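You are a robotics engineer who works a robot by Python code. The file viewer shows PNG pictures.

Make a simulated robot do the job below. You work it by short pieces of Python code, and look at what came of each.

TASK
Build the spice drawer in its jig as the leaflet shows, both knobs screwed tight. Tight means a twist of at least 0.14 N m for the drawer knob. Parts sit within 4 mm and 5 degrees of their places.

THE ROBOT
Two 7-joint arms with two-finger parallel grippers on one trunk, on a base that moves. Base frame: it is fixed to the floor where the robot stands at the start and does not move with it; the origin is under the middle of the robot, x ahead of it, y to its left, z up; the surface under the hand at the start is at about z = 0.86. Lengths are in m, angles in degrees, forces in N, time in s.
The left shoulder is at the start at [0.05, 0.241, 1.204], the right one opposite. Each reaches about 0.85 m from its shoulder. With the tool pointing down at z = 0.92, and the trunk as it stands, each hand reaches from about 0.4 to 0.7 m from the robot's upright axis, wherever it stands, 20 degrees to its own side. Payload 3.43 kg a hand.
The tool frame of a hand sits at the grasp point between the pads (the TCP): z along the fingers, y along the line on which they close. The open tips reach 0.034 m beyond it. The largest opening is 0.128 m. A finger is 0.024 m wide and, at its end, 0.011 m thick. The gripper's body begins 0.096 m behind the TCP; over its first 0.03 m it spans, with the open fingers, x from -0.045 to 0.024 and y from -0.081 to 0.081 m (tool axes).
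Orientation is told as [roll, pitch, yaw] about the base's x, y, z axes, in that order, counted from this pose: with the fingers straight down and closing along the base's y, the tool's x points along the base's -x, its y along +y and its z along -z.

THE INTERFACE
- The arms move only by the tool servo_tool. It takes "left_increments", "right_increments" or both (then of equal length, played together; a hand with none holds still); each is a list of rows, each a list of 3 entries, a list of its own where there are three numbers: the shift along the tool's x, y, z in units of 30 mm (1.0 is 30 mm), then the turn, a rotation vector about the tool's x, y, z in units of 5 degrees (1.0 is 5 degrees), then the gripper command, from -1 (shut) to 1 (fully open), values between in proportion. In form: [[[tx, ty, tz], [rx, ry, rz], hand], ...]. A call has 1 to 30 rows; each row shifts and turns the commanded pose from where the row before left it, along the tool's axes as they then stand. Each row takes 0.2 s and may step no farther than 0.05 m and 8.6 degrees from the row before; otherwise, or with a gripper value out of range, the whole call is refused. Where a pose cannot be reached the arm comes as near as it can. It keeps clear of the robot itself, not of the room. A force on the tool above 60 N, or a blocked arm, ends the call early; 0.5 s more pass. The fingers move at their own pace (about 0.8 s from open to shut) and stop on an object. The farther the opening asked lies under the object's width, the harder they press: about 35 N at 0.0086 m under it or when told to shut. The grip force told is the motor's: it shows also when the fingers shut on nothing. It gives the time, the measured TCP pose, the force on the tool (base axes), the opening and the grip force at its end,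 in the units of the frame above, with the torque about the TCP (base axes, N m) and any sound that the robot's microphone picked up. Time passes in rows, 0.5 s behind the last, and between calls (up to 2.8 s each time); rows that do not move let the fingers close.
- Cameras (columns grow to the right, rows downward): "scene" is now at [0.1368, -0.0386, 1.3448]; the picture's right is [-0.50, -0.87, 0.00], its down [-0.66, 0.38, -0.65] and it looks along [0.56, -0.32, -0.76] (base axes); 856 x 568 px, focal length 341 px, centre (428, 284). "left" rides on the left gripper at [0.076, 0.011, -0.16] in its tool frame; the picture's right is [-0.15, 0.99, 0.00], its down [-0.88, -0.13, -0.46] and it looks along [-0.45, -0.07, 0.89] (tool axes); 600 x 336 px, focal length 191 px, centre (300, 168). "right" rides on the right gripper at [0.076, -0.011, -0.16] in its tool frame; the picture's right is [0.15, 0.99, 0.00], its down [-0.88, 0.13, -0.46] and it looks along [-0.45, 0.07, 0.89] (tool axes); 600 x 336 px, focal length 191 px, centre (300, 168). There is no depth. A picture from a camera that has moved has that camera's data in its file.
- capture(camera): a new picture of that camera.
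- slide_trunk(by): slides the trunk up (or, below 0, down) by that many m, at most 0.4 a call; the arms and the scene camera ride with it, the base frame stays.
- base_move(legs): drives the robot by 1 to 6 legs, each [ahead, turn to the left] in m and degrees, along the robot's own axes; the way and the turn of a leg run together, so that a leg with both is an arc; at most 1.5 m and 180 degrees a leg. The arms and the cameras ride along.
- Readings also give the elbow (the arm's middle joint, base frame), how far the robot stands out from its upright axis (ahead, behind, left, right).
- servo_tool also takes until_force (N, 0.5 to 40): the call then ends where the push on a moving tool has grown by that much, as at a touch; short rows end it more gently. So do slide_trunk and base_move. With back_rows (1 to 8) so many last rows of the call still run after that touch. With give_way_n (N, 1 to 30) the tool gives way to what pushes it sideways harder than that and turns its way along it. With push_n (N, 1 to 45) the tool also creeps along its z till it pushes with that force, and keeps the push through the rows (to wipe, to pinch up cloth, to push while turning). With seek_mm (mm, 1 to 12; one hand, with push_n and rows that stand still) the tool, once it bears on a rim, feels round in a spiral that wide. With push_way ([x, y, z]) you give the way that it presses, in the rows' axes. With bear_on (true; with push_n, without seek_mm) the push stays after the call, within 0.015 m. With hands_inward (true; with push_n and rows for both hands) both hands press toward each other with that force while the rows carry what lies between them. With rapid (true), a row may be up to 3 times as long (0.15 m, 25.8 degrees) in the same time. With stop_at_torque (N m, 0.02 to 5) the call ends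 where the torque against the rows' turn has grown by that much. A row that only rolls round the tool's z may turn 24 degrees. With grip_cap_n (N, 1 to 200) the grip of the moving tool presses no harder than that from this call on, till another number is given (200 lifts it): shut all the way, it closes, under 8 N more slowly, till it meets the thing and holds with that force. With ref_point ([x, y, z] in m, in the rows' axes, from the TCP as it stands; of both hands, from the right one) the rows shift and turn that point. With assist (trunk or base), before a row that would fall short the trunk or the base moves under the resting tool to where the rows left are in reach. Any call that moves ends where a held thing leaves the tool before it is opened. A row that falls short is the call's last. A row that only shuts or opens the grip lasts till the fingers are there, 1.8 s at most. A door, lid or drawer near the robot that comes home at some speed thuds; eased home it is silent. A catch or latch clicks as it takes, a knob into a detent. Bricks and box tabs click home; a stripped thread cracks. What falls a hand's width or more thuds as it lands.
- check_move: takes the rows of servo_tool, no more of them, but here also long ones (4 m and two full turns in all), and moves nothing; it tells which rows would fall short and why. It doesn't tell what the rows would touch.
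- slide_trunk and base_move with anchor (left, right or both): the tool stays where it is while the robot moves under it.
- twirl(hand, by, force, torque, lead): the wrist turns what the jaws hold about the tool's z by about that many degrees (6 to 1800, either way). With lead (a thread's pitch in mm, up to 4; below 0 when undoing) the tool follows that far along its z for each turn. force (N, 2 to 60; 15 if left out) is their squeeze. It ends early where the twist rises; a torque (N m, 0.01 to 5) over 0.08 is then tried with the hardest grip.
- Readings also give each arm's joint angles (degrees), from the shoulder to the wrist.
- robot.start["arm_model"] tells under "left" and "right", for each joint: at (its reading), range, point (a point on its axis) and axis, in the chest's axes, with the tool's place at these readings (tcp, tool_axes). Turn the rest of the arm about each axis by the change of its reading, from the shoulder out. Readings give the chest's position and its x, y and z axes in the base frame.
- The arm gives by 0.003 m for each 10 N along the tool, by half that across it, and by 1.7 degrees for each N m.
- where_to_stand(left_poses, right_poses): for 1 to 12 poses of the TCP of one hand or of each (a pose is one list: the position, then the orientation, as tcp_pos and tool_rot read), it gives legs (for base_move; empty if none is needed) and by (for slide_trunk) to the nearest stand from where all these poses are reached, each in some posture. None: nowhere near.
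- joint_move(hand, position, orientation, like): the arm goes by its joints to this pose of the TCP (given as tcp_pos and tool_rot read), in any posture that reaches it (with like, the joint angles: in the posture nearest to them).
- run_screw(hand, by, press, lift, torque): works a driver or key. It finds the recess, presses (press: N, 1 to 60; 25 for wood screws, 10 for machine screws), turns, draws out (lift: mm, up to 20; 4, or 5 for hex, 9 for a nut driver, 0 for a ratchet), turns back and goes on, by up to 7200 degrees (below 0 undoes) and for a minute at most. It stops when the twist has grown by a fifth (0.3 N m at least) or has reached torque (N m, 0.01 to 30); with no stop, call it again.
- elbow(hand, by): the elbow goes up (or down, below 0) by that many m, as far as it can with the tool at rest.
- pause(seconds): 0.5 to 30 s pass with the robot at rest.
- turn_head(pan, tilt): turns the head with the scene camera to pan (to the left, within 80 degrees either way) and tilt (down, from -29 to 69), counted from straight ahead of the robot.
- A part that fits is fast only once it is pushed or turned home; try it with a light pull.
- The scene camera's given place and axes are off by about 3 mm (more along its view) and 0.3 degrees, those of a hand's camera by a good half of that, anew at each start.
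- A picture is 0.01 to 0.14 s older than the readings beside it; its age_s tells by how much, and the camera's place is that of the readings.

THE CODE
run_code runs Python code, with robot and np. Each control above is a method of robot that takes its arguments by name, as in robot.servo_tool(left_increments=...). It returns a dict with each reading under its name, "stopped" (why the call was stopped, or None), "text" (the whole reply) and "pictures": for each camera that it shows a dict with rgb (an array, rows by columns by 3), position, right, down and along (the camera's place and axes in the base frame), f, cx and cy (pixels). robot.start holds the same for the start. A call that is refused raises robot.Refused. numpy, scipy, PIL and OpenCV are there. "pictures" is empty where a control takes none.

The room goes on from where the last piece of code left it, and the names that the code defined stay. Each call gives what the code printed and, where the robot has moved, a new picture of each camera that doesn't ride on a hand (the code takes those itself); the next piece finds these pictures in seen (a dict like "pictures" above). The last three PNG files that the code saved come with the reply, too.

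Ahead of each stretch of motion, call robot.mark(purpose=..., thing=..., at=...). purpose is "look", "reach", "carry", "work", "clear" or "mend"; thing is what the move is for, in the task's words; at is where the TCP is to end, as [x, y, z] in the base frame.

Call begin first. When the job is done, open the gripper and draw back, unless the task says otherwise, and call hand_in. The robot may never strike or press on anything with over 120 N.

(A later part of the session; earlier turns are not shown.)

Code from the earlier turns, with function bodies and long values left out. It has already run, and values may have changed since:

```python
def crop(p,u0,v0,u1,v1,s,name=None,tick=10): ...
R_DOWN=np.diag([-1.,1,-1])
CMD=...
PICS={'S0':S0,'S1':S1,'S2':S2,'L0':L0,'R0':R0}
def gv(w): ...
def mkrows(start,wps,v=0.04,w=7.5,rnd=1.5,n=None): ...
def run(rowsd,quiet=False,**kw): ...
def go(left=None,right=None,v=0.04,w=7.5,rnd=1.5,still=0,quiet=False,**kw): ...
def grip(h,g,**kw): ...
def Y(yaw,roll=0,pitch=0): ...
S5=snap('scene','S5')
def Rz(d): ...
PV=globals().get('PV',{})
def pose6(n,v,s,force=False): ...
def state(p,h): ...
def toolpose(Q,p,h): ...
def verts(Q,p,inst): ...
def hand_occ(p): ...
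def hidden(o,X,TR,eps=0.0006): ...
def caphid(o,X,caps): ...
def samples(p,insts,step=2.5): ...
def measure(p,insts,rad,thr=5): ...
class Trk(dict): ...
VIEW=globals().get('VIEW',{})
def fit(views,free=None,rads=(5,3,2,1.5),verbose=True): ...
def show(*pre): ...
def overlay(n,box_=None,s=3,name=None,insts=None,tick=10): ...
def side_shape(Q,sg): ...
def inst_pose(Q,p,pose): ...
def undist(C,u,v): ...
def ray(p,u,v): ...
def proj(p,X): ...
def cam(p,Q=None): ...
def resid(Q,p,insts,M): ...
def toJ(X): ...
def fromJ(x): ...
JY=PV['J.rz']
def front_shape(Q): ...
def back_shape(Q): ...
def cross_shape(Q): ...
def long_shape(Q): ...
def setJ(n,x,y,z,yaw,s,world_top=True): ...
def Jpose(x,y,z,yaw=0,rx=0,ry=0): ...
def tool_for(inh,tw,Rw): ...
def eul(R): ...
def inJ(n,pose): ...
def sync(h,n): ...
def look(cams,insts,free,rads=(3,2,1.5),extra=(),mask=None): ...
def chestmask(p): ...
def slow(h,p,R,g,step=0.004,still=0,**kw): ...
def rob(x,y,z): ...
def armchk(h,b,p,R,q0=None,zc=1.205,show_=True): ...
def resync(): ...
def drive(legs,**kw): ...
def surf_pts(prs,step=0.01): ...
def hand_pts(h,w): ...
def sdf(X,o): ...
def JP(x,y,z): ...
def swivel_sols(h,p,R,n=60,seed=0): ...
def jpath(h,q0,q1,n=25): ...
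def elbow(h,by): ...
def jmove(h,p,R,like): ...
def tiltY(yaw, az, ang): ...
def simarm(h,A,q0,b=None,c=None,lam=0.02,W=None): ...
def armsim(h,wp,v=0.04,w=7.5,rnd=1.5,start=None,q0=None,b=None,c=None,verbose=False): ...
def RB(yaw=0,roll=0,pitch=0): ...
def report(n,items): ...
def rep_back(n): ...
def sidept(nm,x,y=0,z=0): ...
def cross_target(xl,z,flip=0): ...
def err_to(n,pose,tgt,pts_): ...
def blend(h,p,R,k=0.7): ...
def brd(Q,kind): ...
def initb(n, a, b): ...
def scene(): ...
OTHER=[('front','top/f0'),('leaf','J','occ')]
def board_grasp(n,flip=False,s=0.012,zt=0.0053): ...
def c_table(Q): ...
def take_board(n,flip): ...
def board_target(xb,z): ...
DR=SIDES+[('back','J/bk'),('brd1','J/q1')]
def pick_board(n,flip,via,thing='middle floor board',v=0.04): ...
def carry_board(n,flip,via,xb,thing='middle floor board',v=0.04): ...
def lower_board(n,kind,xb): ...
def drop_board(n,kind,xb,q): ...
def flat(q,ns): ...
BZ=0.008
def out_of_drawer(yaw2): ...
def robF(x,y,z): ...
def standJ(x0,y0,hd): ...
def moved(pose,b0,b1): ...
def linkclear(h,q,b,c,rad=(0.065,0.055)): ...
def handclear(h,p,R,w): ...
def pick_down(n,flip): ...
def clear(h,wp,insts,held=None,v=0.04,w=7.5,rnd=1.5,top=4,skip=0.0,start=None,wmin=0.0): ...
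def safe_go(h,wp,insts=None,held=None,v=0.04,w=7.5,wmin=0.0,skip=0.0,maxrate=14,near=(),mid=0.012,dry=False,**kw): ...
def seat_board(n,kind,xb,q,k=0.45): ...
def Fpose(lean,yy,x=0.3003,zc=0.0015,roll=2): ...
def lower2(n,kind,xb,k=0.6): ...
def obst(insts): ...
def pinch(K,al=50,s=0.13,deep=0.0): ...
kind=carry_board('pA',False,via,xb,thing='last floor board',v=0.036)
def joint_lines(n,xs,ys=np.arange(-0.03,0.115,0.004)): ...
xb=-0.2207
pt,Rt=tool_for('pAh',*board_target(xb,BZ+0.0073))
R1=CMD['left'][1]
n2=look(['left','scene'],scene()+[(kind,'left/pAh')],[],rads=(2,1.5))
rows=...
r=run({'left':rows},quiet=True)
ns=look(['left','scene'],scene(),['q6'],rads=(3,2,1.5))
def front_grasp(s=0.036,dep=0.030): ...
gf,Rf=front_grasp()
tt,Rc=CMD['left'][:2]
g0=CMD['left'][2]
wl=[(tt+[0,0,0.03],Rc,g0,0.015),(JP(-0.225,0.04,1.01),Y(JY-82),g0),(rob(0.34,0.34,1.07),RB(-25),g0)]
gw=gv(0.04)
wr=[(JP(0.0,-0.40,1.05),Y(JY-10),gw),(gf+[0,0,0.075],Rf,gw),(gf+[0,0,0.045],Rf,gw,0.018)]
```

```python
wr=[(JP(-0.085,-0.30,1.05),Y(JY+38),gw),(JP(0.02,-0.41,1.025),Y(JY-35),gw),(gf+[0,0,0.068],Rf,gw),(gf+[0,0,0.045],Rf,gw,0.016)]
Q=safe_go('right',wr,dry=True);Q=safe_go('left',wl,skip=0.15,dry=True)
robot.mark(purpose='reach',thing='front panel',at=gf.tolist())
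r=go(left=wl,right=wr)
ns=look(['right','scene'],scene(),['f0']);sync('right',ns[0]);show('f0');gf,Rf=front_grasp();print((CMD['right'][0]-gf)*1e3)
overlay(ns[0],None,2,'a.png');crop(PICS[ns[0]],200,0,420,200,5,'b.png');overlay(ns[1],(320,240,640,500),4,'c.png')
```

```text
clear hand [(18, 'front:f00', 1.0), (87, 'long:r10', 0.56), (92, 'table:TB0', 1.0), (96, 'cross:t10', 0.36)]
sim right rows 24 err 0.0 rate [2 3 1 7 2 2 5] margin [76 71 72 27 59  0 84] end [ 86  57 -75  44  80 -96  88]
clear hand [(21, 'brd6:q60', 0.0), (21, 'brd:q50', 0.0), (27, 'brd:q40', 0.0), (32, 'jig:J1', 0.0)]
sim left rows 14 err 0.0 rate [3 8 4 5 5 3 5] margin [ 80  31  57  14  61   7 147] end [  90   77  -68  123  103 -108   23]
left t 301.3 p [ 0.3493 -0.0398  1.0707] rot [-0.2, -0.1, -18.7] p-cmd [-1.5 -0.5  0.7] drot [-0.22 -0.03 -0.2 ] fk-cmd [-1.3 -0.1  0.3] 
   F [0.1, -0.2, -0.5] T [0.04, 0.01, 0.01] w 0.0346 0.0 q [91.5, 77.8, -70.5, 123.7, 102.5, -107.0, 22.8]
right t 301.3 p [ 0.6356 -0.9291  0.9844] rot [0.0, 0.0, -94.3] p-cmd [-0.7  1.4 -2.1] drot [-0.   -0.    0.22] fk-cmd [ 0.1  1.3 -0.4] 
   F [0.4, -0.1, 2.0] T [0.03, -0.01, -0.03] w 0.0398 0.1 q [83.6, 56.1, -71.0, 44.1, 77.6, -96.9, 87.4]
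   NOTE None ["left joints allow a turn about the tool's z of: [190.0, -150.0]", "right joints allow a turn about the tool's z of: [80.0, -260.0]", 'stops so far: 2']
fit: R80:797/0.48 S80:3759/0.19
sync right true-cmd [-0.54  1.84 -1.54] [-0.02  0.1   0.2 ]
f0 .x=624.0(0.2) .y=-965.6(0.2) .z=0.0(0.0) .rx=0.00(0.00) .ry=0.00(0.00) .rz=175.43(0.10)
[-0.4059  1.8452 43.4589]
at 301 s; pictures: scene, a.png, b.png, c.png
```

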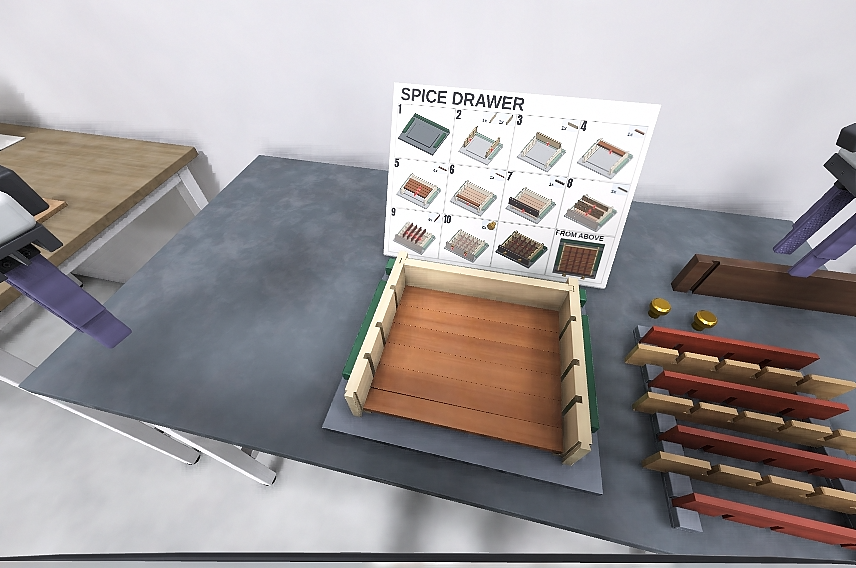

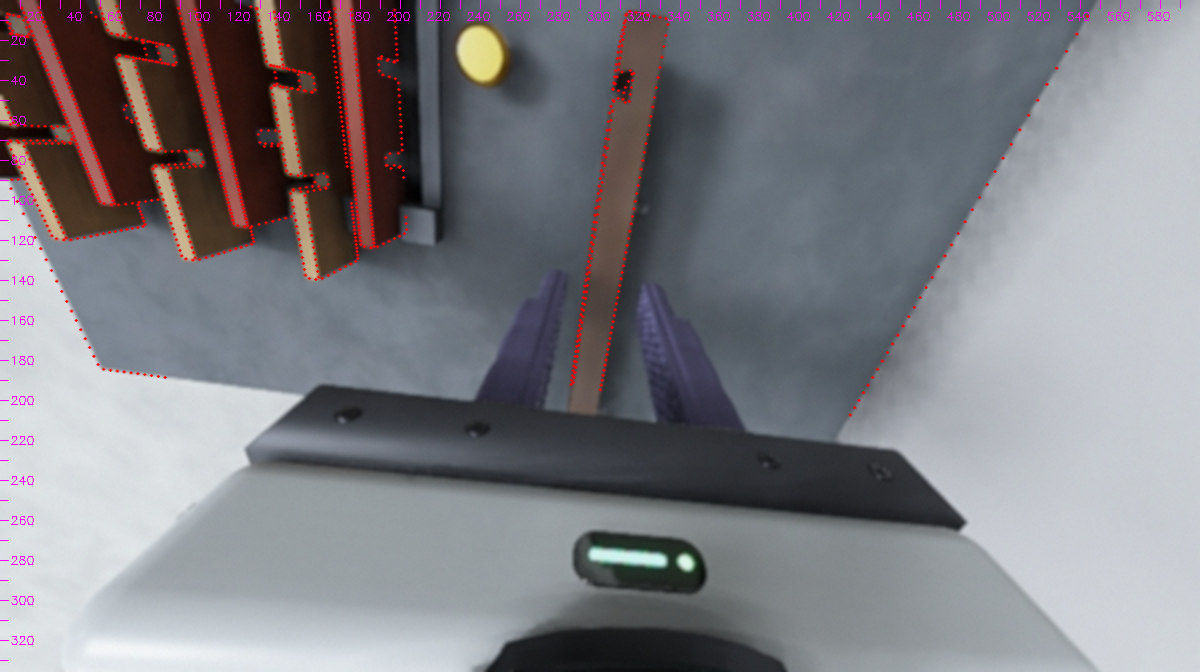

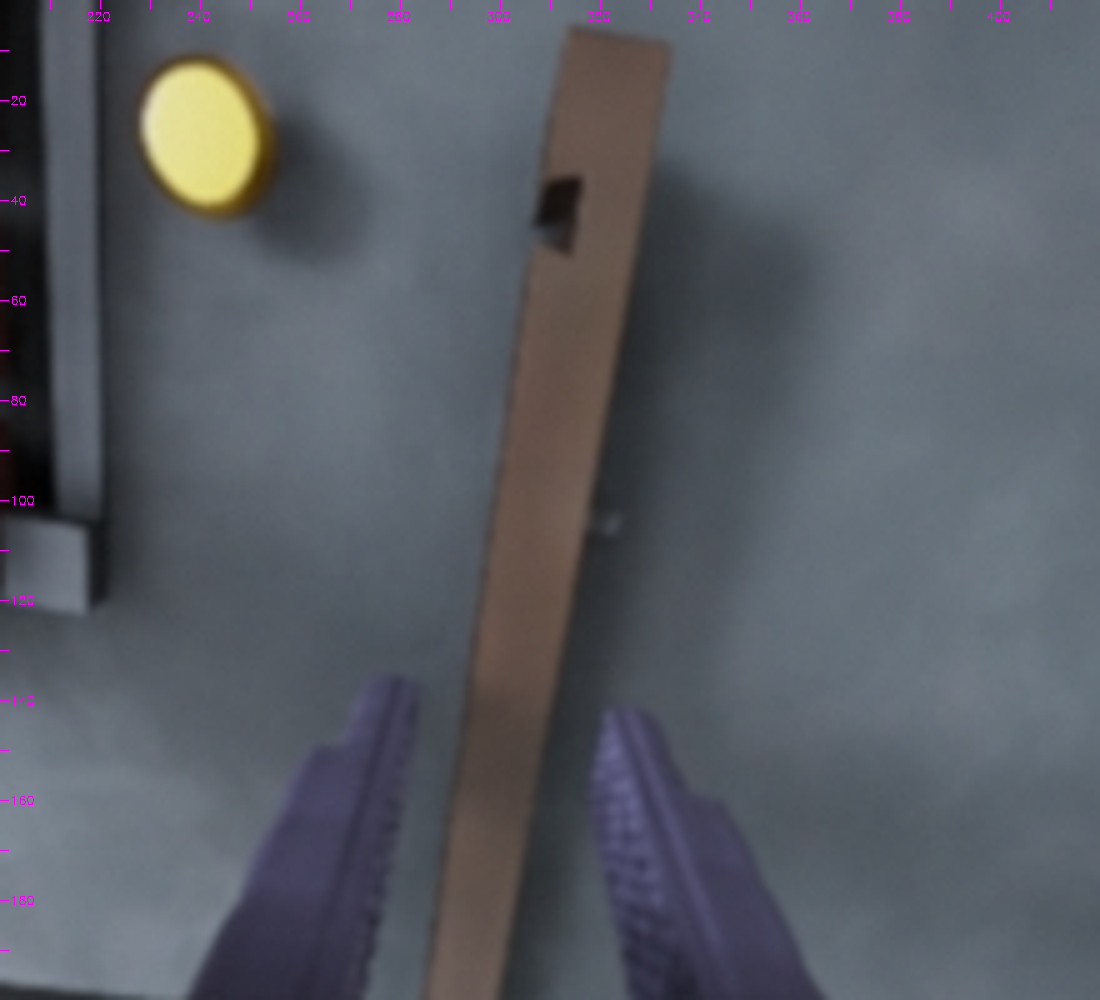

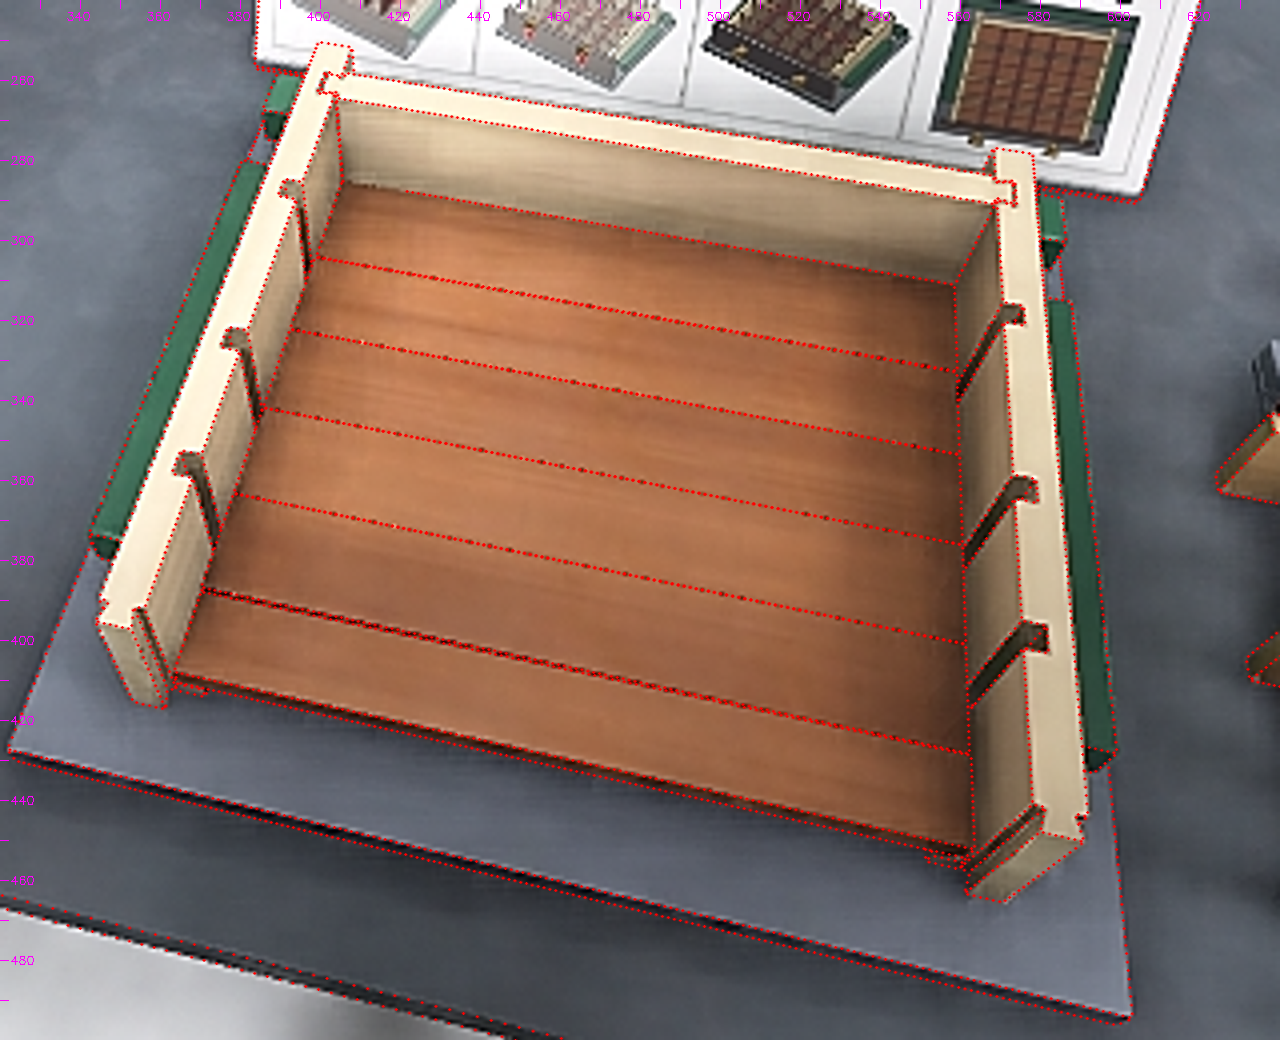

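```python
fit(['S80','S72','S79','L75','L77','L79'],free=['sL','sR','s.L','s.tl','s.tn','s.tt'],rads=(2,1.5));show('sL');show('sR');show('s')
print(sidept('sL',-PV['s.L']),sidept('sR',-PV['s.L']))
p1,R1=blend('right',gf,Rf,0.7)
r=go(right=[(p1+[0,0,0.025],R1,gv(0.034),0.012),(p1,R1,gv(0.028),0.012)],rnd=1,quiet=True);print(r['right_force'])
ns=look(['right','scene'],scene(),[],rads=(3,2,1.5));sync('right',ns[0]);print((CMD['right'][0]-gf)*1e3)
overlay(ns[0],(200,0,420,200),5,'b.png')
```

```text
=-0.2(0.1) t_left_203.3.rx=-0.02(0.04) t_left_203.3.ry=0.02(0.04) t_left_203.3.rz=0.02(0.03) t_right_203.3.x=0.0(0.0) t_right_203.3.y=0.0(0.0) t_right_203.3.z=0.0(0.0) t_right_203.3.rx=0.00(0.00) t_right_203.3.ry=0.00(0.00) t_right_203.3.rz=0.00(0.00) t_left_206.7.x=0.4(0.1) t_left_206.7.y=0.0(0.1) t_left_206.7.z=-0.2(0.1) t_left_206.7.rx=-0.04(0.04) t_left_206.7.ry=0.03(0.04) t_left_206.7.rz=0.04(0.03) t_right_206.7.x=0.0(0.0) t_right_206.7.y=0.0(0.0) t_right_206.7.z=0.0(0.0) t_right_206.7.rx=0.00(0.00) t_right_206.7.ry=0.00(0.00) t_right_206.7.rz=0.00(0.00) t_left_208.6.x=-0.3(0.1) t_left_208.6.y=0.6(0.1) t_left_208.6.z=0.4(0.1) t_left_208.6.rx=-0.05(0.04) t_left_208.6.ry=0.04(0.04) t_left_208.6.rz=0.00(0.04) t_right_208.6.x=0.0(0.0) t_right_208.6.y=0.0(0.0) t_right_208.6.z=0.0(0.0) t_right_208.6.rx=0.00(0.00) t_right_208.6.ry=0.00(0.00) t_right_208.6.rz=0.00(0.00) t_left_209.3.x=-0.3(0.1) t_left_209.3.y=0.7(0.1) t_left_209.3.z=0.4(0.1) t_left_209.3.rx=-0.05(0.04) t_left_209.3.ry=0.05(0.04) t_left_209.3.rz=-0.01(0.04) t_right_209.3.x=0.0(0.0) t_right_209.3.y=0.0(0.0) t_right_209.3.z=0.0(0.0) t_right_209.3.rx=0.00(0.00) t_right_209.3.ry=0.00(0.00) t_right_209.3.rz=0.00(0.00) t_left_215.9.x=0.4(0.2) t_left_215.9.y=1.1(0.2) t_left_215.9.z=-0.9(0.2) t_left_215.9.rx=0.01(0.05) t_left_215.9.ry=-0.07(0.05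) t_left_215.9.rz=-0.12(0.05) t_right_215.9.x=0.0(0.0) t_right_215.9.y=0.0(0.0) t_right_215.9.z=0.0(0.0) t_right_215.9.rx=0.00(0.00) t_right_215.9.ry=0.00(0.00) t_right_215.9.rz=0.00(0.00) t_left_220.7.x=-1.1(0.2) t_left_220.7.y=0.9(0.3) t_left_220.7.z=-0.7(0.2) t_left_220.7.rx=0.02(0.06) t_left_220.7.ry=0.00(0.05) t_left_220.7.rz=-0.10(0.05) t_right_220.7.x=0.0(0.0) t_right_220.7.y=0.0(0.0) t_right_220.7.z=0.0(0.0) t_right_220.7.rx=0.00(0.00) t_right_220.7.ry=0.00(0.00) t_right_220.7.rz=0.00(0.00) t_left_224.2.x=-0.2(0.2) t_left_224.2.y=0.0(0.5) t_left_224.2.z=-0.6(0.4) t_left_224.2.rx=0.01(0.06) t_left_224.2.ry=0.01(0.06) t_left_224.2.rz=-0.00(0.06) t_right_224.2.x=0.0(0.0) t_right_224.2.y=0.0(0.0) t_right_224.2.z=0.0(0.0) t_right_224.2.rx=0.00(0.00) t_right_224.2.ry=0.00(0.00) t_right_224.2.rz=0.00(0.00) t_left_227.8.x=-0.1(0.2) t_left_227.8.y=1.1(0.3) t_left_227.8.z=-1.4(0.2) t_left_227.8.rx=0.02(0.06) t_left_227.8.ry=-0.04(0.05) t_left_227.8.rz=-0.09(0.05) t_right_227.8.x=0.0(0.0) t_right_227.8.y=0.0(0.0) t_right_227.8.z=0.0(0.0) t_right_227.8.rx=0.00(0.00) t_right_227.8.ry=0.00(0.00) t_right_227.8.rz=0.00(0.00) t_left_230.0.x=-0.3(0.2) t_left_230.0.y=1.3(0.3) t_left_230.0.z=-0.9(0.2) t_left_230.0.rx=0.01(0.06) t_left_230.0.ry=-0.02(0.05) t_left_230.0.rz=-0.09(0.05) t_right_230.0.x=0.0(0.0) t_right_230.0.y=0.0(0.0) t_right_230.0.z=0.0(0.0) t_right_230.0.rx=0.00(0.00) t_right_230.0.ry=0.00(0.00) t_right_230.0.rz=0.00(0.00) t_left_238.0.x=-0.5(0.1) t_left_238.0.y=0.5(0.1) t_left_238.0.z=-0.1(0.1) t_left_238.0.rx=-0.00(0.05) t_left_238.0.ry=0.05(0.05) t_left_238.0.rz=0.01(0.03) t_right_238.0.x=0.0(0.0) t_right_238.0.y=0.0(0.0) t_right_238.0.z=0.0(0.0) t_right_238.0.rx=0.00(0.00) t_right_238.0.ry=0.00(0.00) t_right_238.0.rz=0.00(0.00) t_left_241.1.x=-0.4(0.1) t_left_241.1.y=0.3(0.1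) t_left_241.1.z=-0.0(0.1) t_left_241.1.rx=0.04(0.04) t_left_241.1.ry=0.07(0.04) t_left_241.1.rz=-0.00(0.04) t_right_241.1.x=0.0(0.0) t_right_241.1.y=0.0(0.0) t_right_241.1.z=0.0(0.0) t_right_241.1.rx=0.00(0.00) t_right_241.1.ry=0.00(0.00) t_right_241.1.rz=0.00(0.00) t_left_243.0.x=-0.0(0.1) t_left_243.0.y=1.3(0.1) t_left_243.0.z=-0.4(0.1) t_left_243.0.rx=0.03(0.04) t_left_243.0.ry=0.07(0.04) t_left_243.0.rz=-0.04(0.04) t_right_243.0.x=0.0(0.0) t_right_243.0.y=0.0(0.0) t_right_243.0.z=0.0(0.0) t_right_243.0.rx=0.00(0.00) t_right_243.0.ry=0.00(0.00) t_right_243.0.rz=0.00(0.00) t_left_243.8.x=-0.0(0.1) t_left_243.8.y=0.9(0.1) t_left_243.8.z=-0.4(0.1) t_left_243.8.rx=-0.03(0.04) t_left_243.8.ry=0.05(0.04) t_left_243.8.rz=-0.01(0.04) t_right_243.8.x=0.0(0.0) t_right_243.8.y=0.0(0.0) t_right_243.8.z=0.0(0.0) t_right_243.8.rx=0.00(0.00) t_right_243.8.ry=0.00(0.00) t_right_243.8.rz=0.00(0.00) t_left_251.3.x=0.8(0.2) t_left_251.3.y=0.4(0.3) t_left_251.3.z=0.6(0.1) t_left_251.3.rx=0.09(0.03) t_left_251.3.ry=0.08(0.02) t_left_251.3.rz=0.04(0.03) t_right_251.3.x=0.0(0.0) t_right_251.3.y=0.0(0.0) t_right_251.3.z=0.0(0.0) t_right_251.3.rx=0.00(0.00) t_right_251.3.ry=0.00(0.00) t_right_251.3.rz=0.00(0.00) t_left_256.3.x=0.7(0.1) t_left_256.3.y=0.7(0.1) t_left_256.3.z=-0.8(0.1) t_left_256.3.rx=-0.02(0.03) t_left_256.3.ry=0.14(0.02) t_left_256.3.rz=-0.10(0.03) t_right_256.3.x=0.0(0.0) t_right_256.3.y=0.0(0.0) t_right_256.3.z=0.0(0.0) t_right_256.3.rx=0.00(0.00) t_right_256.3.ry=0.00(0.00) t_right_256.3.rz=0.00(0.00) t_left_271.9.x=-0.4(0.1) t_left_271.9.y=0.2(0.1) t_left_271.9.z=0.2(0.1) t_left_271.9.rx=-0.03(0.04) t_left_271.9.ry=-0.06(0.02) t_left_271.9.rz=-0.02(0.02) t_right_271.9.x=0.0(0.0) t_right_271.9.y=0.0(0.0) t_right_271.9.z=0.0(0.0) t_right_271.9.rx=0.00(0.00) t_right_271.9.ry=0.00(0.00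) t_right_271.9.rz=0.00(0.00) t_left_277.0.x=0.7(0.2) t_left_277.0.y=1.1(0.2) t_left_277.0.z=-0.9(0.1) t_left_277.0.rx=0.09(0.03) t_left_277.0.ry=-0.04(0.05) t_left_277.0.rz=-0.01(0.03) t_right_277.0.x=0.0(0.0) t_right_277.0.y=0.0(0.0) t_right_277.0.z=0.0(0.0) t_right_277.0.rx=0.00(0.00) t_right_277.0.ry=0.00(0.00) t_right_277.0.rz=0.00(0.00) t_left_281.2.x=0.4(0.2) t_left_281.2.y=0.1(0.2) t_left_281.2.z=-0.1(0.3) t_left_281.2.rx=-0.01(0.06) t_left_281.2.ry=-0.00(0.06) t_left_281.2.rz=-0.02(0.05) t_right_281.2.x=0.0(0.0) t_right_281.2.y=0.0(0.0) t_right_281.2.z=0.0(0.0) t_right_281.2.rx=0.00(0.00) t_right_281.2.ry=0.00(0.00) t_right_281.2.rz=0.00(0.00) t_left_282.7.x=-0.2(0.1) t_left_282.7.y=0.7(0.1) t_left_282.7.z=0.5(0.3) t_left_282.7.rx=0.01(0.06) t_left_282.7.ry=0.02(0.06) t_left_282.7.rz=-0.01(0.05) t_right_282.7.x=0.0(0.0) t_right_282.7.y=0.0(0.0) t_right_282.7.z=0.0(0.0) t_right_282.7.rx=0.00(0.00) t_right_282.7.ry=0.00(0.00) t_right_282.7.rz=0.00(0.00) t_left_287.8.x=0.0(0.1) t_left_287.8.y=0.4(0.1) t_left_287.8.z=0.0(0.1) t_left_287.8.rx=0.02(0.05) t_left_287.8.ry=-0.02(0.04) t_left_287.8.rz=-0.02(0.03) t_right_287.8.x=0.0(0.0) t_right_287.8.y=0.0(0.0) t_right_287.8.z=0.0(0.0) t_right_287.8.rx=0.00(0.00) t_right_287.8.ry=0.00(0.00) t_right_287.8.rz=0.00(0.00) t_left_291.4.x=-0.3(0.1) t_left_291.4.y=1.2(0.1) t_left_291.4.z=-0.0(0.1) t_left_291.4.rx=0.02(0.05) t_left_291.4.ry=0.01(0.04) t_left_291.4.rz=0.01(0.04) t_right_291.4.x=0.0(0.0) t_right_291.4.y=0.0(0.0) t_right_291.4.z=0.0(0.0) t_right_291.4.rx=0.00(0.00) t_right_291.4.ry=0.00(0.00) t_right_291.4.rz=0.00(0.00) t_left_292.9.x=-0.3(0.1) t_left_292.9.y=-0.1(0.1) t_left_292.9.z=-0.1(0.1) t_left_292.9.rx=-0.02(0.05) t_left_292.9.ry=0.06(0.04) t_left_292.9.rz=0.09(0.03) t_right_292.9.x=0.0(0.0) t_right_292.9.y=0.0(0.0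) t_right_292.9.z=0.0(0.0) t_right_292.9.rx=0.00(0.00) t_right_292.9.ry=0.00(0.00) t_right_292.9.rz=0.00(0.00) t_left_294.8.x=-1.1(0.1) t_left_294.8.y=-0.1(0.1) t_left_294.8.z=-0.1(0.1) t_left_294.8.rx=0.05(0.05) t_left_294.8.ry=0.06(0.04) t_left_294.8.rz=0.02(0.03) t_right_294.8.x=0.0(0.0) t_right_294.8.y=0.0(0.0) t_right_294.8.z=0.0(0.0) t_right_294.8.rx=0.00(0.00) t_right_294.8.ry=0.00(0.00) t_right_294.8.rz=0.00(0.00) t_left_295.8.x=-1.5(0.1) t_left_295.8.y=0.1(0.1) t_left_295.8.z=-0.2(0.1) t_left_295.8.rx=0.01(0.05) t_left_295.8.ry=-0.03(0.04) t_left_295.8.rz=-0.07(0.04) t_right_295.8.x=0.0(0.0) t_right_295.8.y=0.0(0.0) t_right_295.8.z=0.0(0.0) t_right_295.8.rx=0.00(0.00) t_right_295.8.ry=0.00(0.00) t_right_295.8.rz=0.00(0.00) t_left_301.3.x=0.0(0.0) t_left_301.3.y=0.0(0.0) t_left_301.3.z=0.0(0.0) t_left_301.3.rx=0.00(0.00) t_left_301.3.ry=0.00(0.00) t_left_301.3.rz=0.00(0.00) t_right_301.3.x=-0.2(0.2) t_right_301.3.y=0.1(0.2) t_right_301.3.z=0.4(0.2) t_right_301.3.rx=-0.03(0.05) t_right_301.3.ry=0.06(0.03) t_right_301.3.rz=-0.00(0.04)
[-0.2501  0.1381  0.    ] [-0.2501 -0.1378  0.    ]
[-0.2, -0.2, -0.1]
fit: R81:777/0.41 S81:3738/0.19
sync right true-cmd [ 0.47 -0.06 -0.26] [ 0.07  0.15 -0.2 ]
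[ 0.3445  0.4889 -0.2565]
at 303 s; pictures: scene, b.png
```

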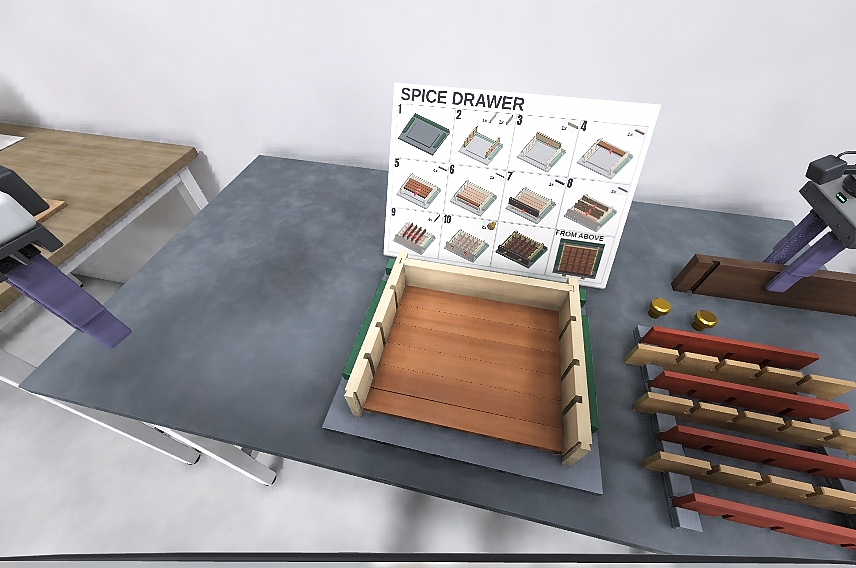

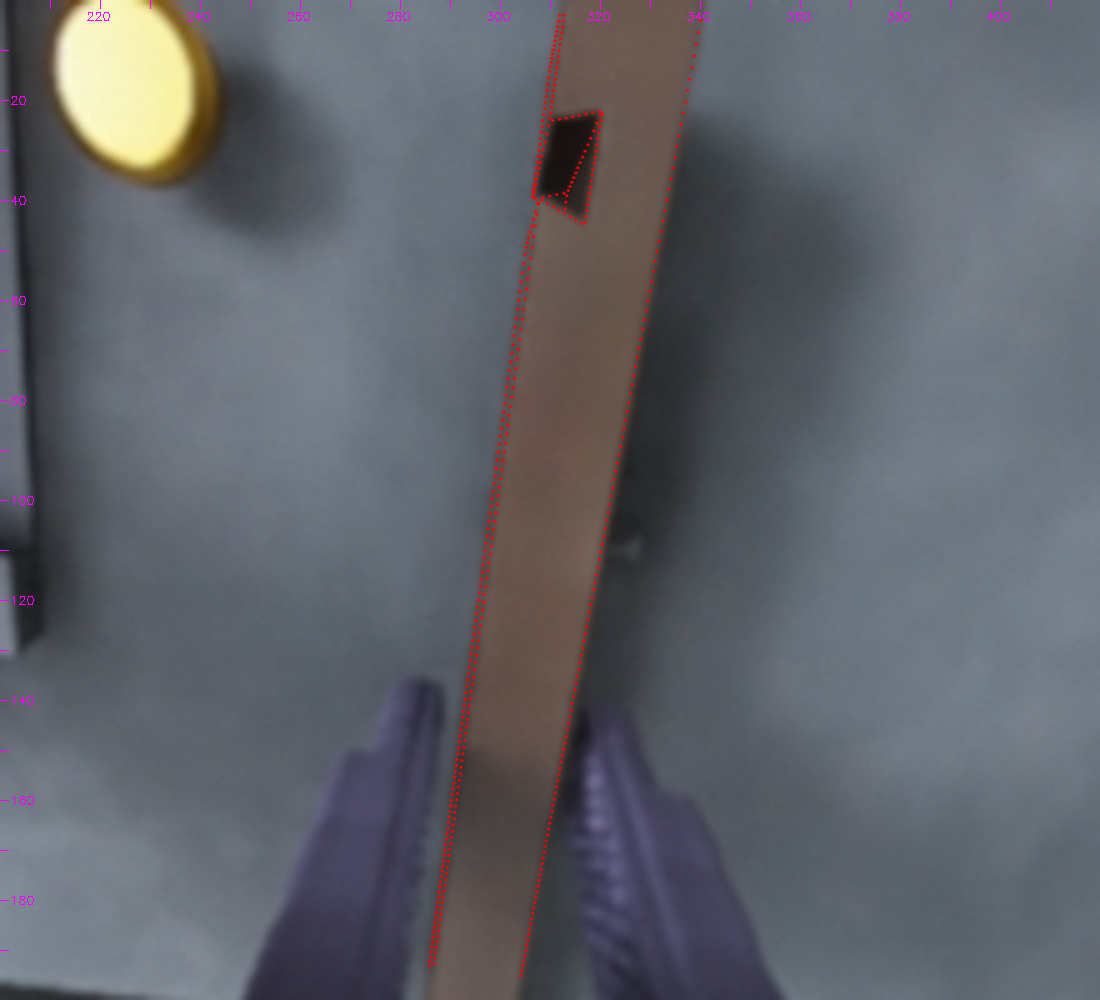

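```python
print({k:round(PV[k],4) for k in('s.L','s.tl','s.tn','s.tt','sL.x','sL.y','sL.rz','sR.x','sR.y','sR.rz')})
r=grip('right',-1,quiet=True);print(r['right_grip_width'],r['right_gripper_force'],r['right_force'],r['right_ft_torque'])
assert abs(r['right_grip_width']-0.018)<0.002
def inhand(h,pose,name,centre_axis=None,sig=(.001,.0005,.001,.4,.5,.25)):
    tt,Rt=CMD[h][:2];U=Rt@R_DOWN;t,R=inst_pose(PV,S5,pose);d=U.T@(t-tt);e=eul(U.T@R);print('in hand',np.round(d*1e3,2),np.round(e,2))
    return d,e
d,e=inhand('right','top/f0','fh')
pose6('fh',[d[0],-PV['f.t']/2,d[2],0,0,-90],[.001,.0003,.001,.4,.5,.2],True)
OTHER[:]=[('card','J/K1')]
def front_target(z,gap=0.001):
    a=sidept('sL',-PV['s.L']);b=sidept('sR',-PV['s.L']);c=(a+b)/2;d=a-b
    return Jpose(c[0]-gap,c[1],z,-np.degrees(np.arctan2(d[0],d[1])))
pt,Rt=tool_for('fh',*front_target(0.0697+0.006));print(toJ(pt),eul(Rt@R_DOWN.T))
tt,Rc=CMD['right'][:2];zc=pt[2]+0.018
wp=[(tt+[0,0,0.075],Rc,-1,0.02),(JP(-0.02,-0.42,zc),Y(JY-62),-1),(JP(-0.14,-0.29,zc),Y(JY-5),-1),(JP(-0.215,-0.12,zc),Y(JY+58),-1),(pt+[0,0,0.016],Rt,-1),(pt,Rt,-1,0.008)]
Q=safe_go('right',wp,held=('front','fh'),wmin=0.018,skip=0.06,v=0.032,w=6,dry=True)
```

```text
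{'s.L': np.float64(0.2496), 's.tl': np.float64(0.0069), 's.tn': np.float64(0.0076), 's.tt': np.float64(0.0117), 'sL.x': np.float64(-0.0005), 'sL.y': np.float64(0.1379), 'sL.rz': np.float64(-0.048), 'sR.x': np.float64(-0.0006), 'sR.y': np.float64(-0.1378), 'sR.rz': np.float64(-0.0008)}
0.0186 35.0 [0.0, -0.2, 1.1] [0.01, 0.0, -0.04]
in hand [ 36.61  -9.27 -80.82] [  0.05   0.19 -89.88]
[-0.2604 -0.0365  0.1565] [ 0.      0.     84.1622]
clear hand [(71, 'sideR:sR0', 0.79), (76, 'table:TB0', 0.0), (98, 'long:r10', 0.17), (101, 'cross:t10', 0.35)]
clear part [(6, 'sideL:sL0', 1.0), (6, 'sideR:sR0', 1.0), (24, 'back:bk0', 0.6), (29, 'table:TB0', 0.0)]
sim right rows 37 err 0.0 rate [ 3  6  1 13  3  2  3] margin [83 48 75  8 61  9 83] end [  85   25  -72  133   98 -105   31]
at 304 s; pictures: scene
```

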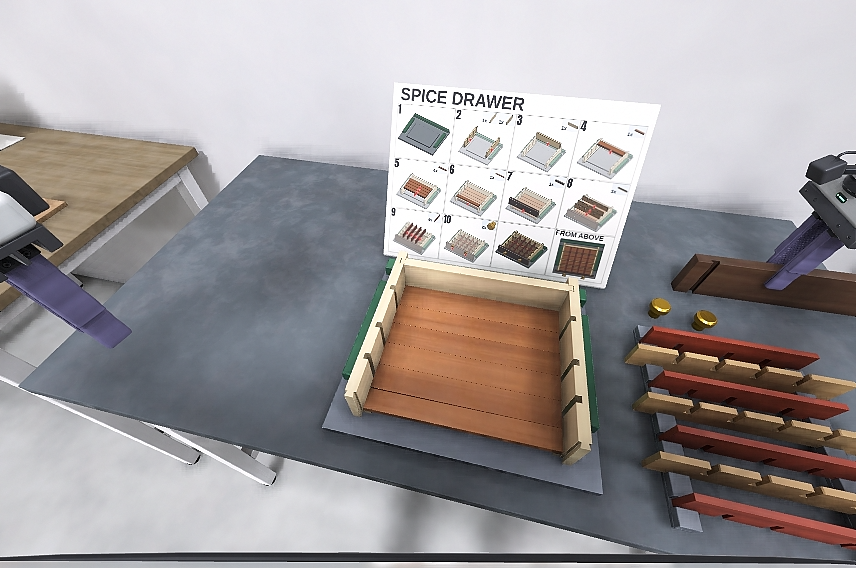

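```python
robot.mark(purpose='carry',thing='front panel',at=(pt-[0,0,0.0757]).tolist())
r=safe_go('right',wp,held=('front','fh'),wmin=0.018,skip=0.06,v=0.032,w=6)
FP=[[0,0.1376,0],[0,-0.1376,0]]
ns=look(['right','scene'],scene()+[('front','right/fh')],['fh'],rads=(4,3,2,1.5));show('fh');sync('right',ns[0])
e=err_to(ns[0],'right/fh',front_target(0.0697),FP)
overlay(ns[0],(220,0,400,200),5,'a.png');overlay(ns[1],(290,290,660,520),4,'b.png')
```

```text
clear hand [(71, 'sideR:sR0', 0.79), (76, 'table:TB0', 0.0), (98, 'long:r10', 0.17), (101, 'cross:t10', 0.35)]
clear part [(6, 'sideL:sL0', 1.0), (6, 'sideR:sR0', 1.0), (24, 'back:bk0', 0.6), (29, 'table:TB0', 0.0)]
sim right rows 37 err 0.0 rate [ 3  6  1 13  3  2  3] margin [83 48 75  8 61  9 83] end [  85   25  -72  133   98 -105   31]
right t 312.0 p [ 0.3233 -0.4618  1.0296] rot [-0.1, -0.1, 84.1] p-cmd [-0.7 -2.2  0.3] drot [ 0.09 -0.11 -0.06] fk-cmd [-1.9 -3.  -1.2] 
   F [0.4, 0.6, -2.5] T [-0.13, 0.05, 0.01] w 0.0186 34.7 q [90.7, 26.8, -76.2, 133.5, 100.1, -99.7, 29.9]
   NOTE None ["right joints allow a turn about the tool's z of: [190.0, -200.0]", 'stops so far: 2']
fit: R82:379/0.26 S82:2065/0.18
fh .x=36.1(0.2) .y=-9.3(0.2) .z=-80.7(0.3) .rx=-0.16(0.14) .ry=-0.11(0.13) .rz=-90.02(0.06)
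sync right true-cmd [-1.29 -1.12 -0.29] [ 0.11 -0.11  0.  ]
err mm [[-1.04, -1.62, 5.81], [-1.14, -1.62, 6.03]] rot [-0.04 -0.2  -0.02]
at 312 s; pictures: scene, a.png, b.png
```

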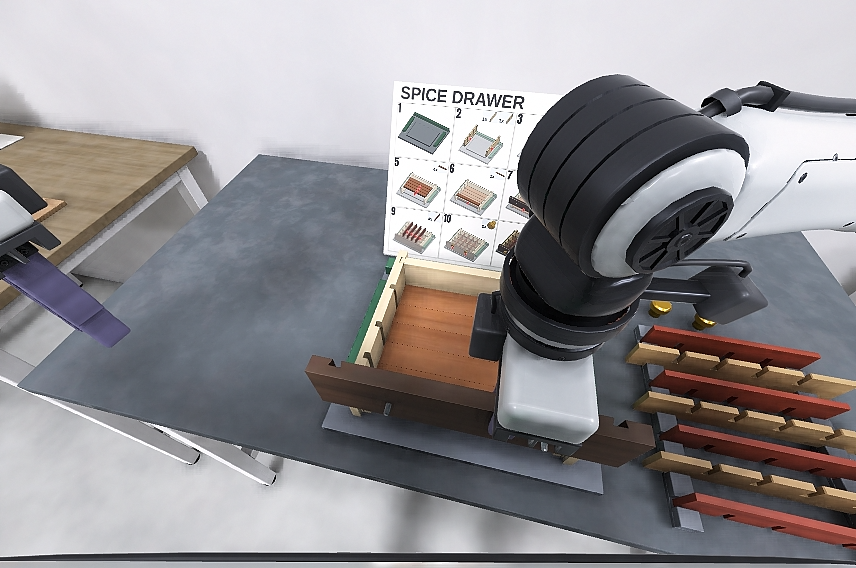

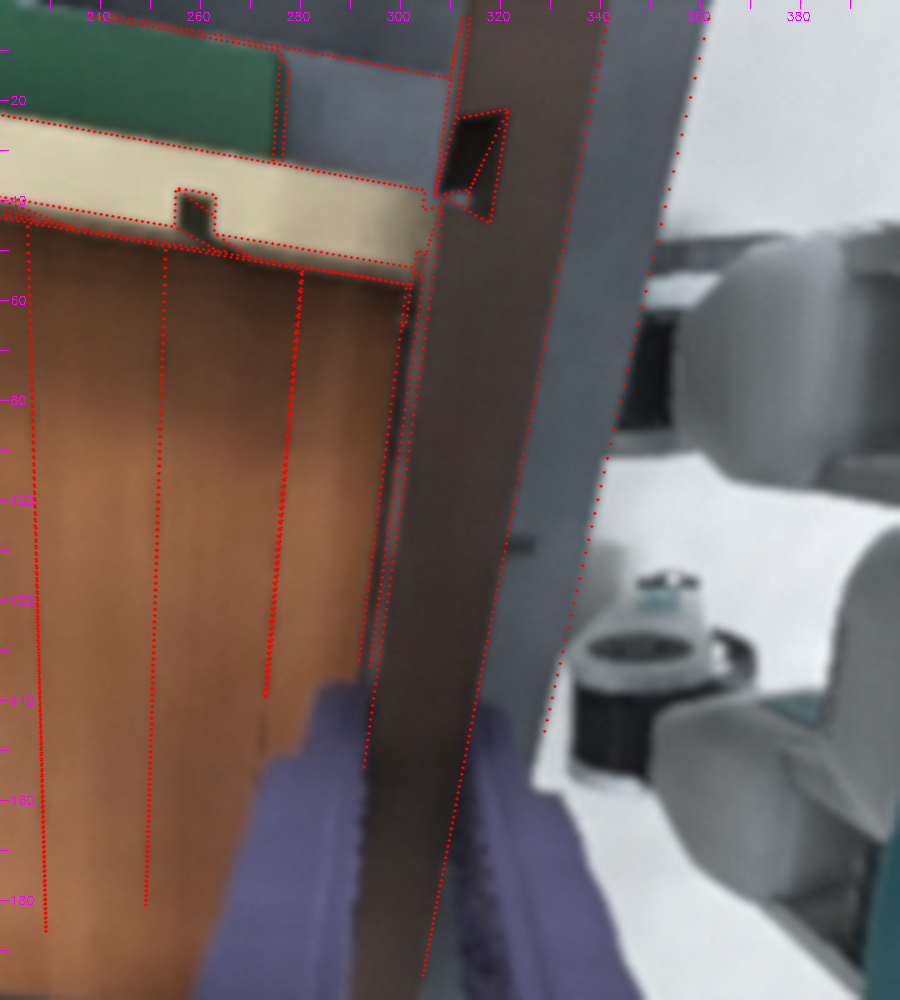

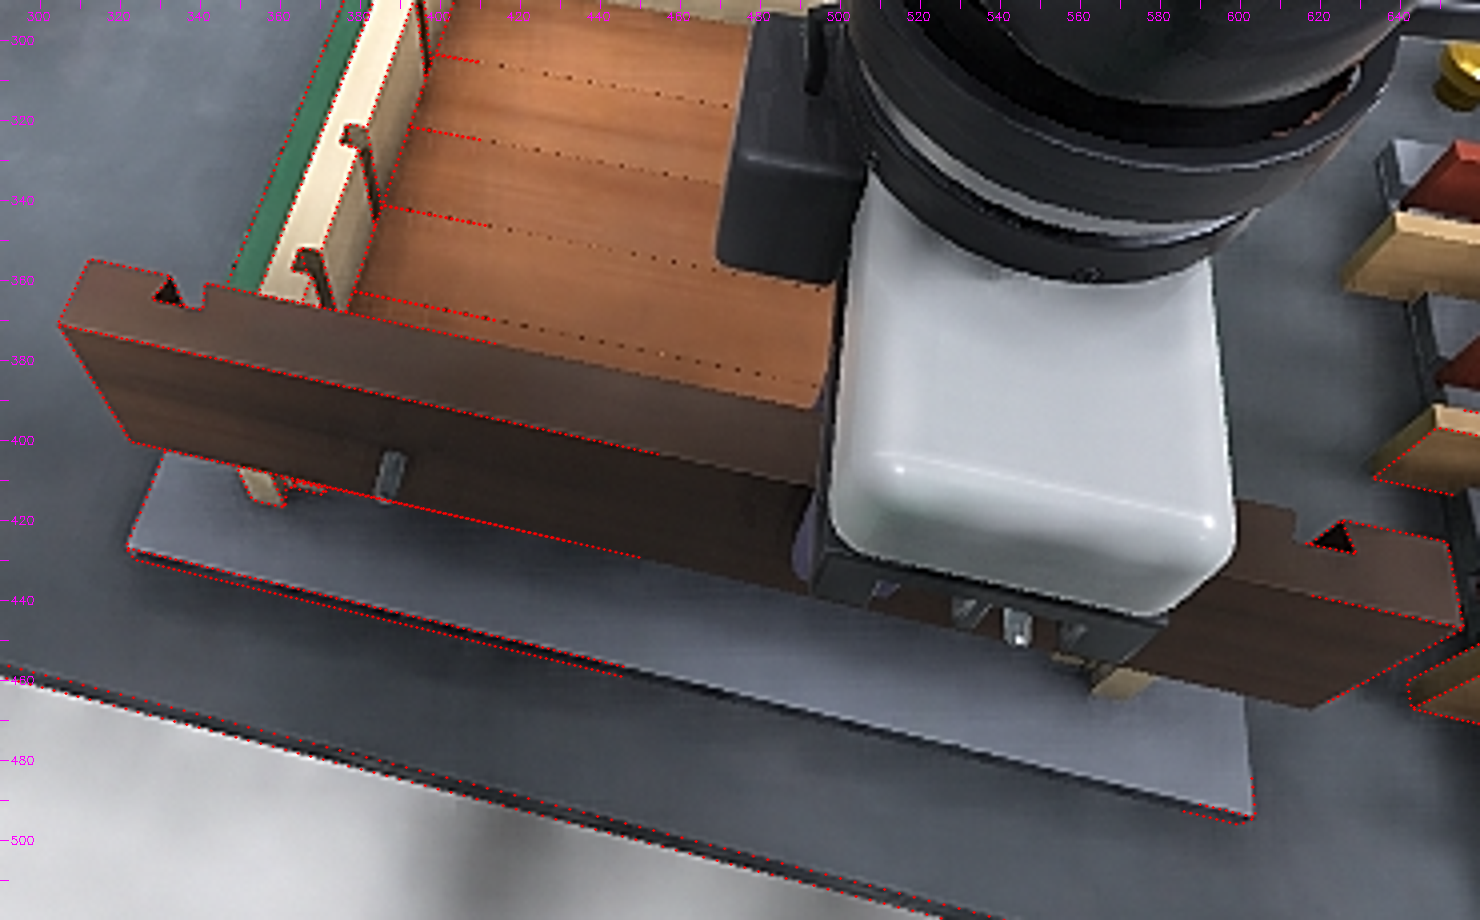

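```python
for n in('R80','R81','S80','S81','S71','S72'): VIEW[n]=[i for i in VIEW[n]]
fit(ns+['R81','R80','S71','S81'],free=['fh','f0','f.g','f.dm','f.db','f.dd','f.w','f.t','f.H',state(PICS[ns[0]],'right'),state(PICS['R81'],'right')],rads=(2,1.5));show('f.');show('fh');sync('right',ns[0])
e=err_to(ns[0],'right/fh',front_target(0.0697,0.0007),FP)
p1,R1=blend('right',*tool_for('fh',*front_target(0.0697+0.002,0.0007)),0.8)
r=slow('right',p1,R1,-1,step=0.0015,until_force=3,quiet=True)
n2=look(['right','scene'],scene()+[('front','right/fh')],['fh'],rads=(2,1.5),extra=ns);sync('right',n2[0]);show('fh')
e=err_to(n2[0],'right/fh',front_target(0.0697,0.0007),FP)
```

```text
fit: R82:375/0.24 S82:2070/0.18 R81:778/0.41 R80:798/0.48 S71:1746/0.17 S81:3740/0.19
f. t=18.7(0.1) H=77.2(0.2) w=164.5(0.2) g=137.5(0.2) dm=9.3(0.4) db=13.1(0.5) dd=7.3(0.2)
fh .x=36.0(0.2) .y=-9.3(0.2) .z=-80.5(0.4) .rx=-0.05(0.15) .ry=-0.14(0.14) .rz=-89.98(0.07)
sync right true-cmd [-0.08  0.04  0.05] [-0.   -0.01 -0.  ]
err mm [[-1.48, -1.66, 6.36], [-1.36, -1.66, 6.04]] rot [ 0.07 -0.24  0.03]
fit: R83:396/0.27 S83:2090/0.17 R82:375/0.24 S82:2067/0.18
sync right true-cmd [-0.17 -0.7   0.83] [ 0.02 -0.27  0.04]
fh .x=36.1(0.1) .y=-9.3(0.1) .z=-80.4(0.2) .rx=-0.03(0.09) .ry=-0.13(0.09) .rz=-89.97(0.04)
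err mm [[-0.18, -0.92, 3.22], [0.06, -0.92, 2.83]] rot [ 0.08 -0.31  0.05]
at 313 s; pictures: scene
```

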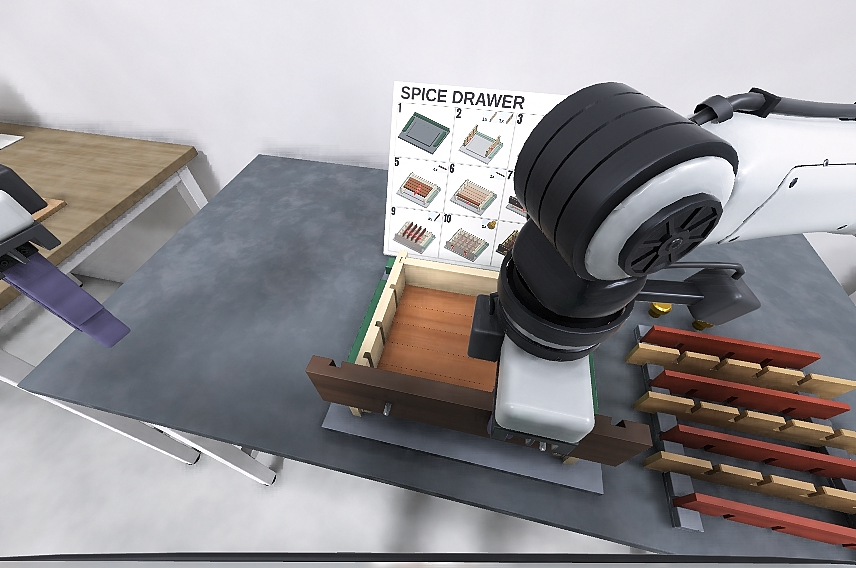

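```python
p1,R1=blend('right',*tool_for('fh',*front_target(0.0697+0.001,0.0007)),0.9)
rows=mkrows(CMD['right'],[(p1,R1,-1,0.0009),(p1-[0,0,0.005],R1,-1,0.0012),(p1-[0,0,0.012],R1,-1,0.003)],rnd=0)
r=run({'right':rows},until_force=3)
n2=look(['right','scene'],scene()+[('front','right/fh')],[],rads=(2,1.5));sync('right',n2[0])
e=err_to(n2[0],'right/fh',front_target(0.0697,0.0007),FP)
```

```text
right t 314.8 p [ 0.3257 -0.4608  1.0214] rot [0.3, 0.2, 84.1] p-cmd [ 1.2 -1.6  9.5] drot [-0.21  0.22 -0.03] fk-cmd [ 0.2 -1.6  7.9] 
   F [0.3, 0.7, -3.0] T [-0.15, 0.01, -0.01] w 0.0186 35.3 q [89.7, 26.6, -77.4, 132.7, 98.8, -99.4, 29.2]
   NOTE stopped in row 6 (right hand): the force on the tool changed by as much as was asked; the commanded pose now lies on the row's line, as far along as the tool got ["right joints allow a turn about the tool's z of: [140.0, -200.0]", 'stops so far: 2', "stopped in row 6 (right hand): the force on the tool changed by as much as was asked; the commanded pose now lies on the row's line, as far along as the tool got"]
fit: R84:420/0.30 S84:2161/0.18
sync right true-cmd [-0.28  1.97 -0.5 ] [-0.04  0.03  0.06]
err mm [[0.46, 0.03, -2.81], [0.61, 0.03, -1.52]] rot [-0.27  0.2   0.03]
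at 315 s; pictures: scene
```

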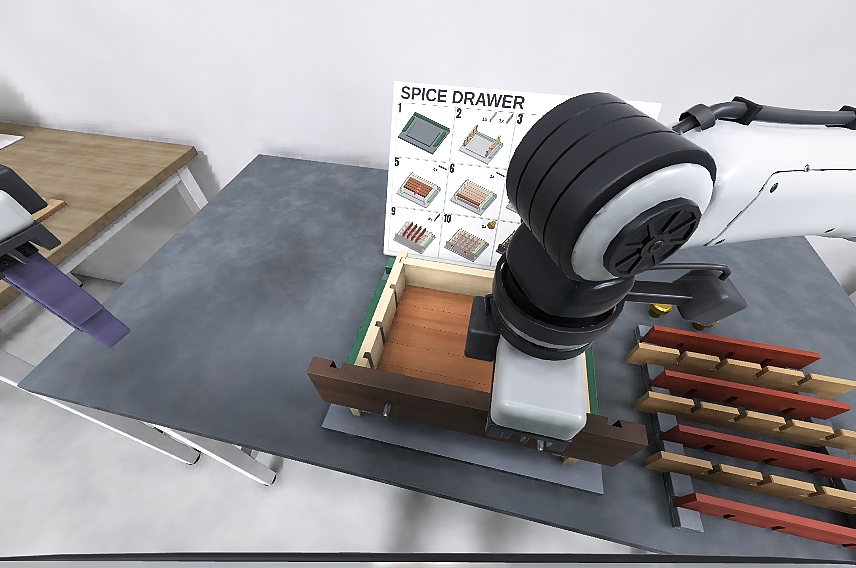

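```python
robot.mark(purpose='work',thing='front panel',at=tool_for('fh',*front_target(0,0.0005))[0].tolist())
p1,R1=blend('right',*tool_for('fh',*front_target(0.0697-0.004,0.0007)),0.6)
rows=mkrows(CMD['right'],[(p1,R1,-1,0.001),(p1-[0,0,0.004],R1,-1,0.002),(p1-[0,0,0.04],R1,-1,0.005)],rnd=0)
r=run({'right':rows},until_force=4)
n2=look(['right','scene'],scene()+[('front','right/fh')],['fh'],rads=(2,1.5));sync('right',n2[0]);show('fh')
e=err_to(n2[0],'right/fh',front_target(0.0,0.0007),FP)
overlay(n2[0],(220,0,400,200),5,'a.png');overlay(n2[1],(290,290,660,520),4,'b.png')
```

```text
right t 317.6 p [ 0.3253 -0.4606  0.9805] rot [0.5, -0.2, 84.2] p-cmd [ 0.4 -1.6  1.6] drot [0.31 0.26 0.06] fk-cmd [-0.2 -1.4  0.2] 
   F [-2.7, 1.1, -2.3] T [-0.1, 0.06, -0.09] w 0.0186 34.7 q [84.9, 27.6, -82.4, 133.9, 90.7, -96.5, 28.4]
   NOTE None ["right joints allow a turn about the tool's z of: [140.0, -200.0]", 'stops so far: 2']
fit: R85:348/0.38 S85:2242/0.17
sync right true-cmd [ 0.28 -0.35  0.79] [0.28 0.24 0.06]
fh .x=36.8(0.2) .y=-9.2(0.2) .z=-80.5(0.4) .rx=0.08(0.19) .ry=-0.02(0.13) .rz=-89.99(0.07)
err mm [[-0.04, 0.84, 27.01], [0.2, 0.84, 25.79]] rot [0.25 0.45 0.05]
at 318 s; pictures: scene, a.png, b.png
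```

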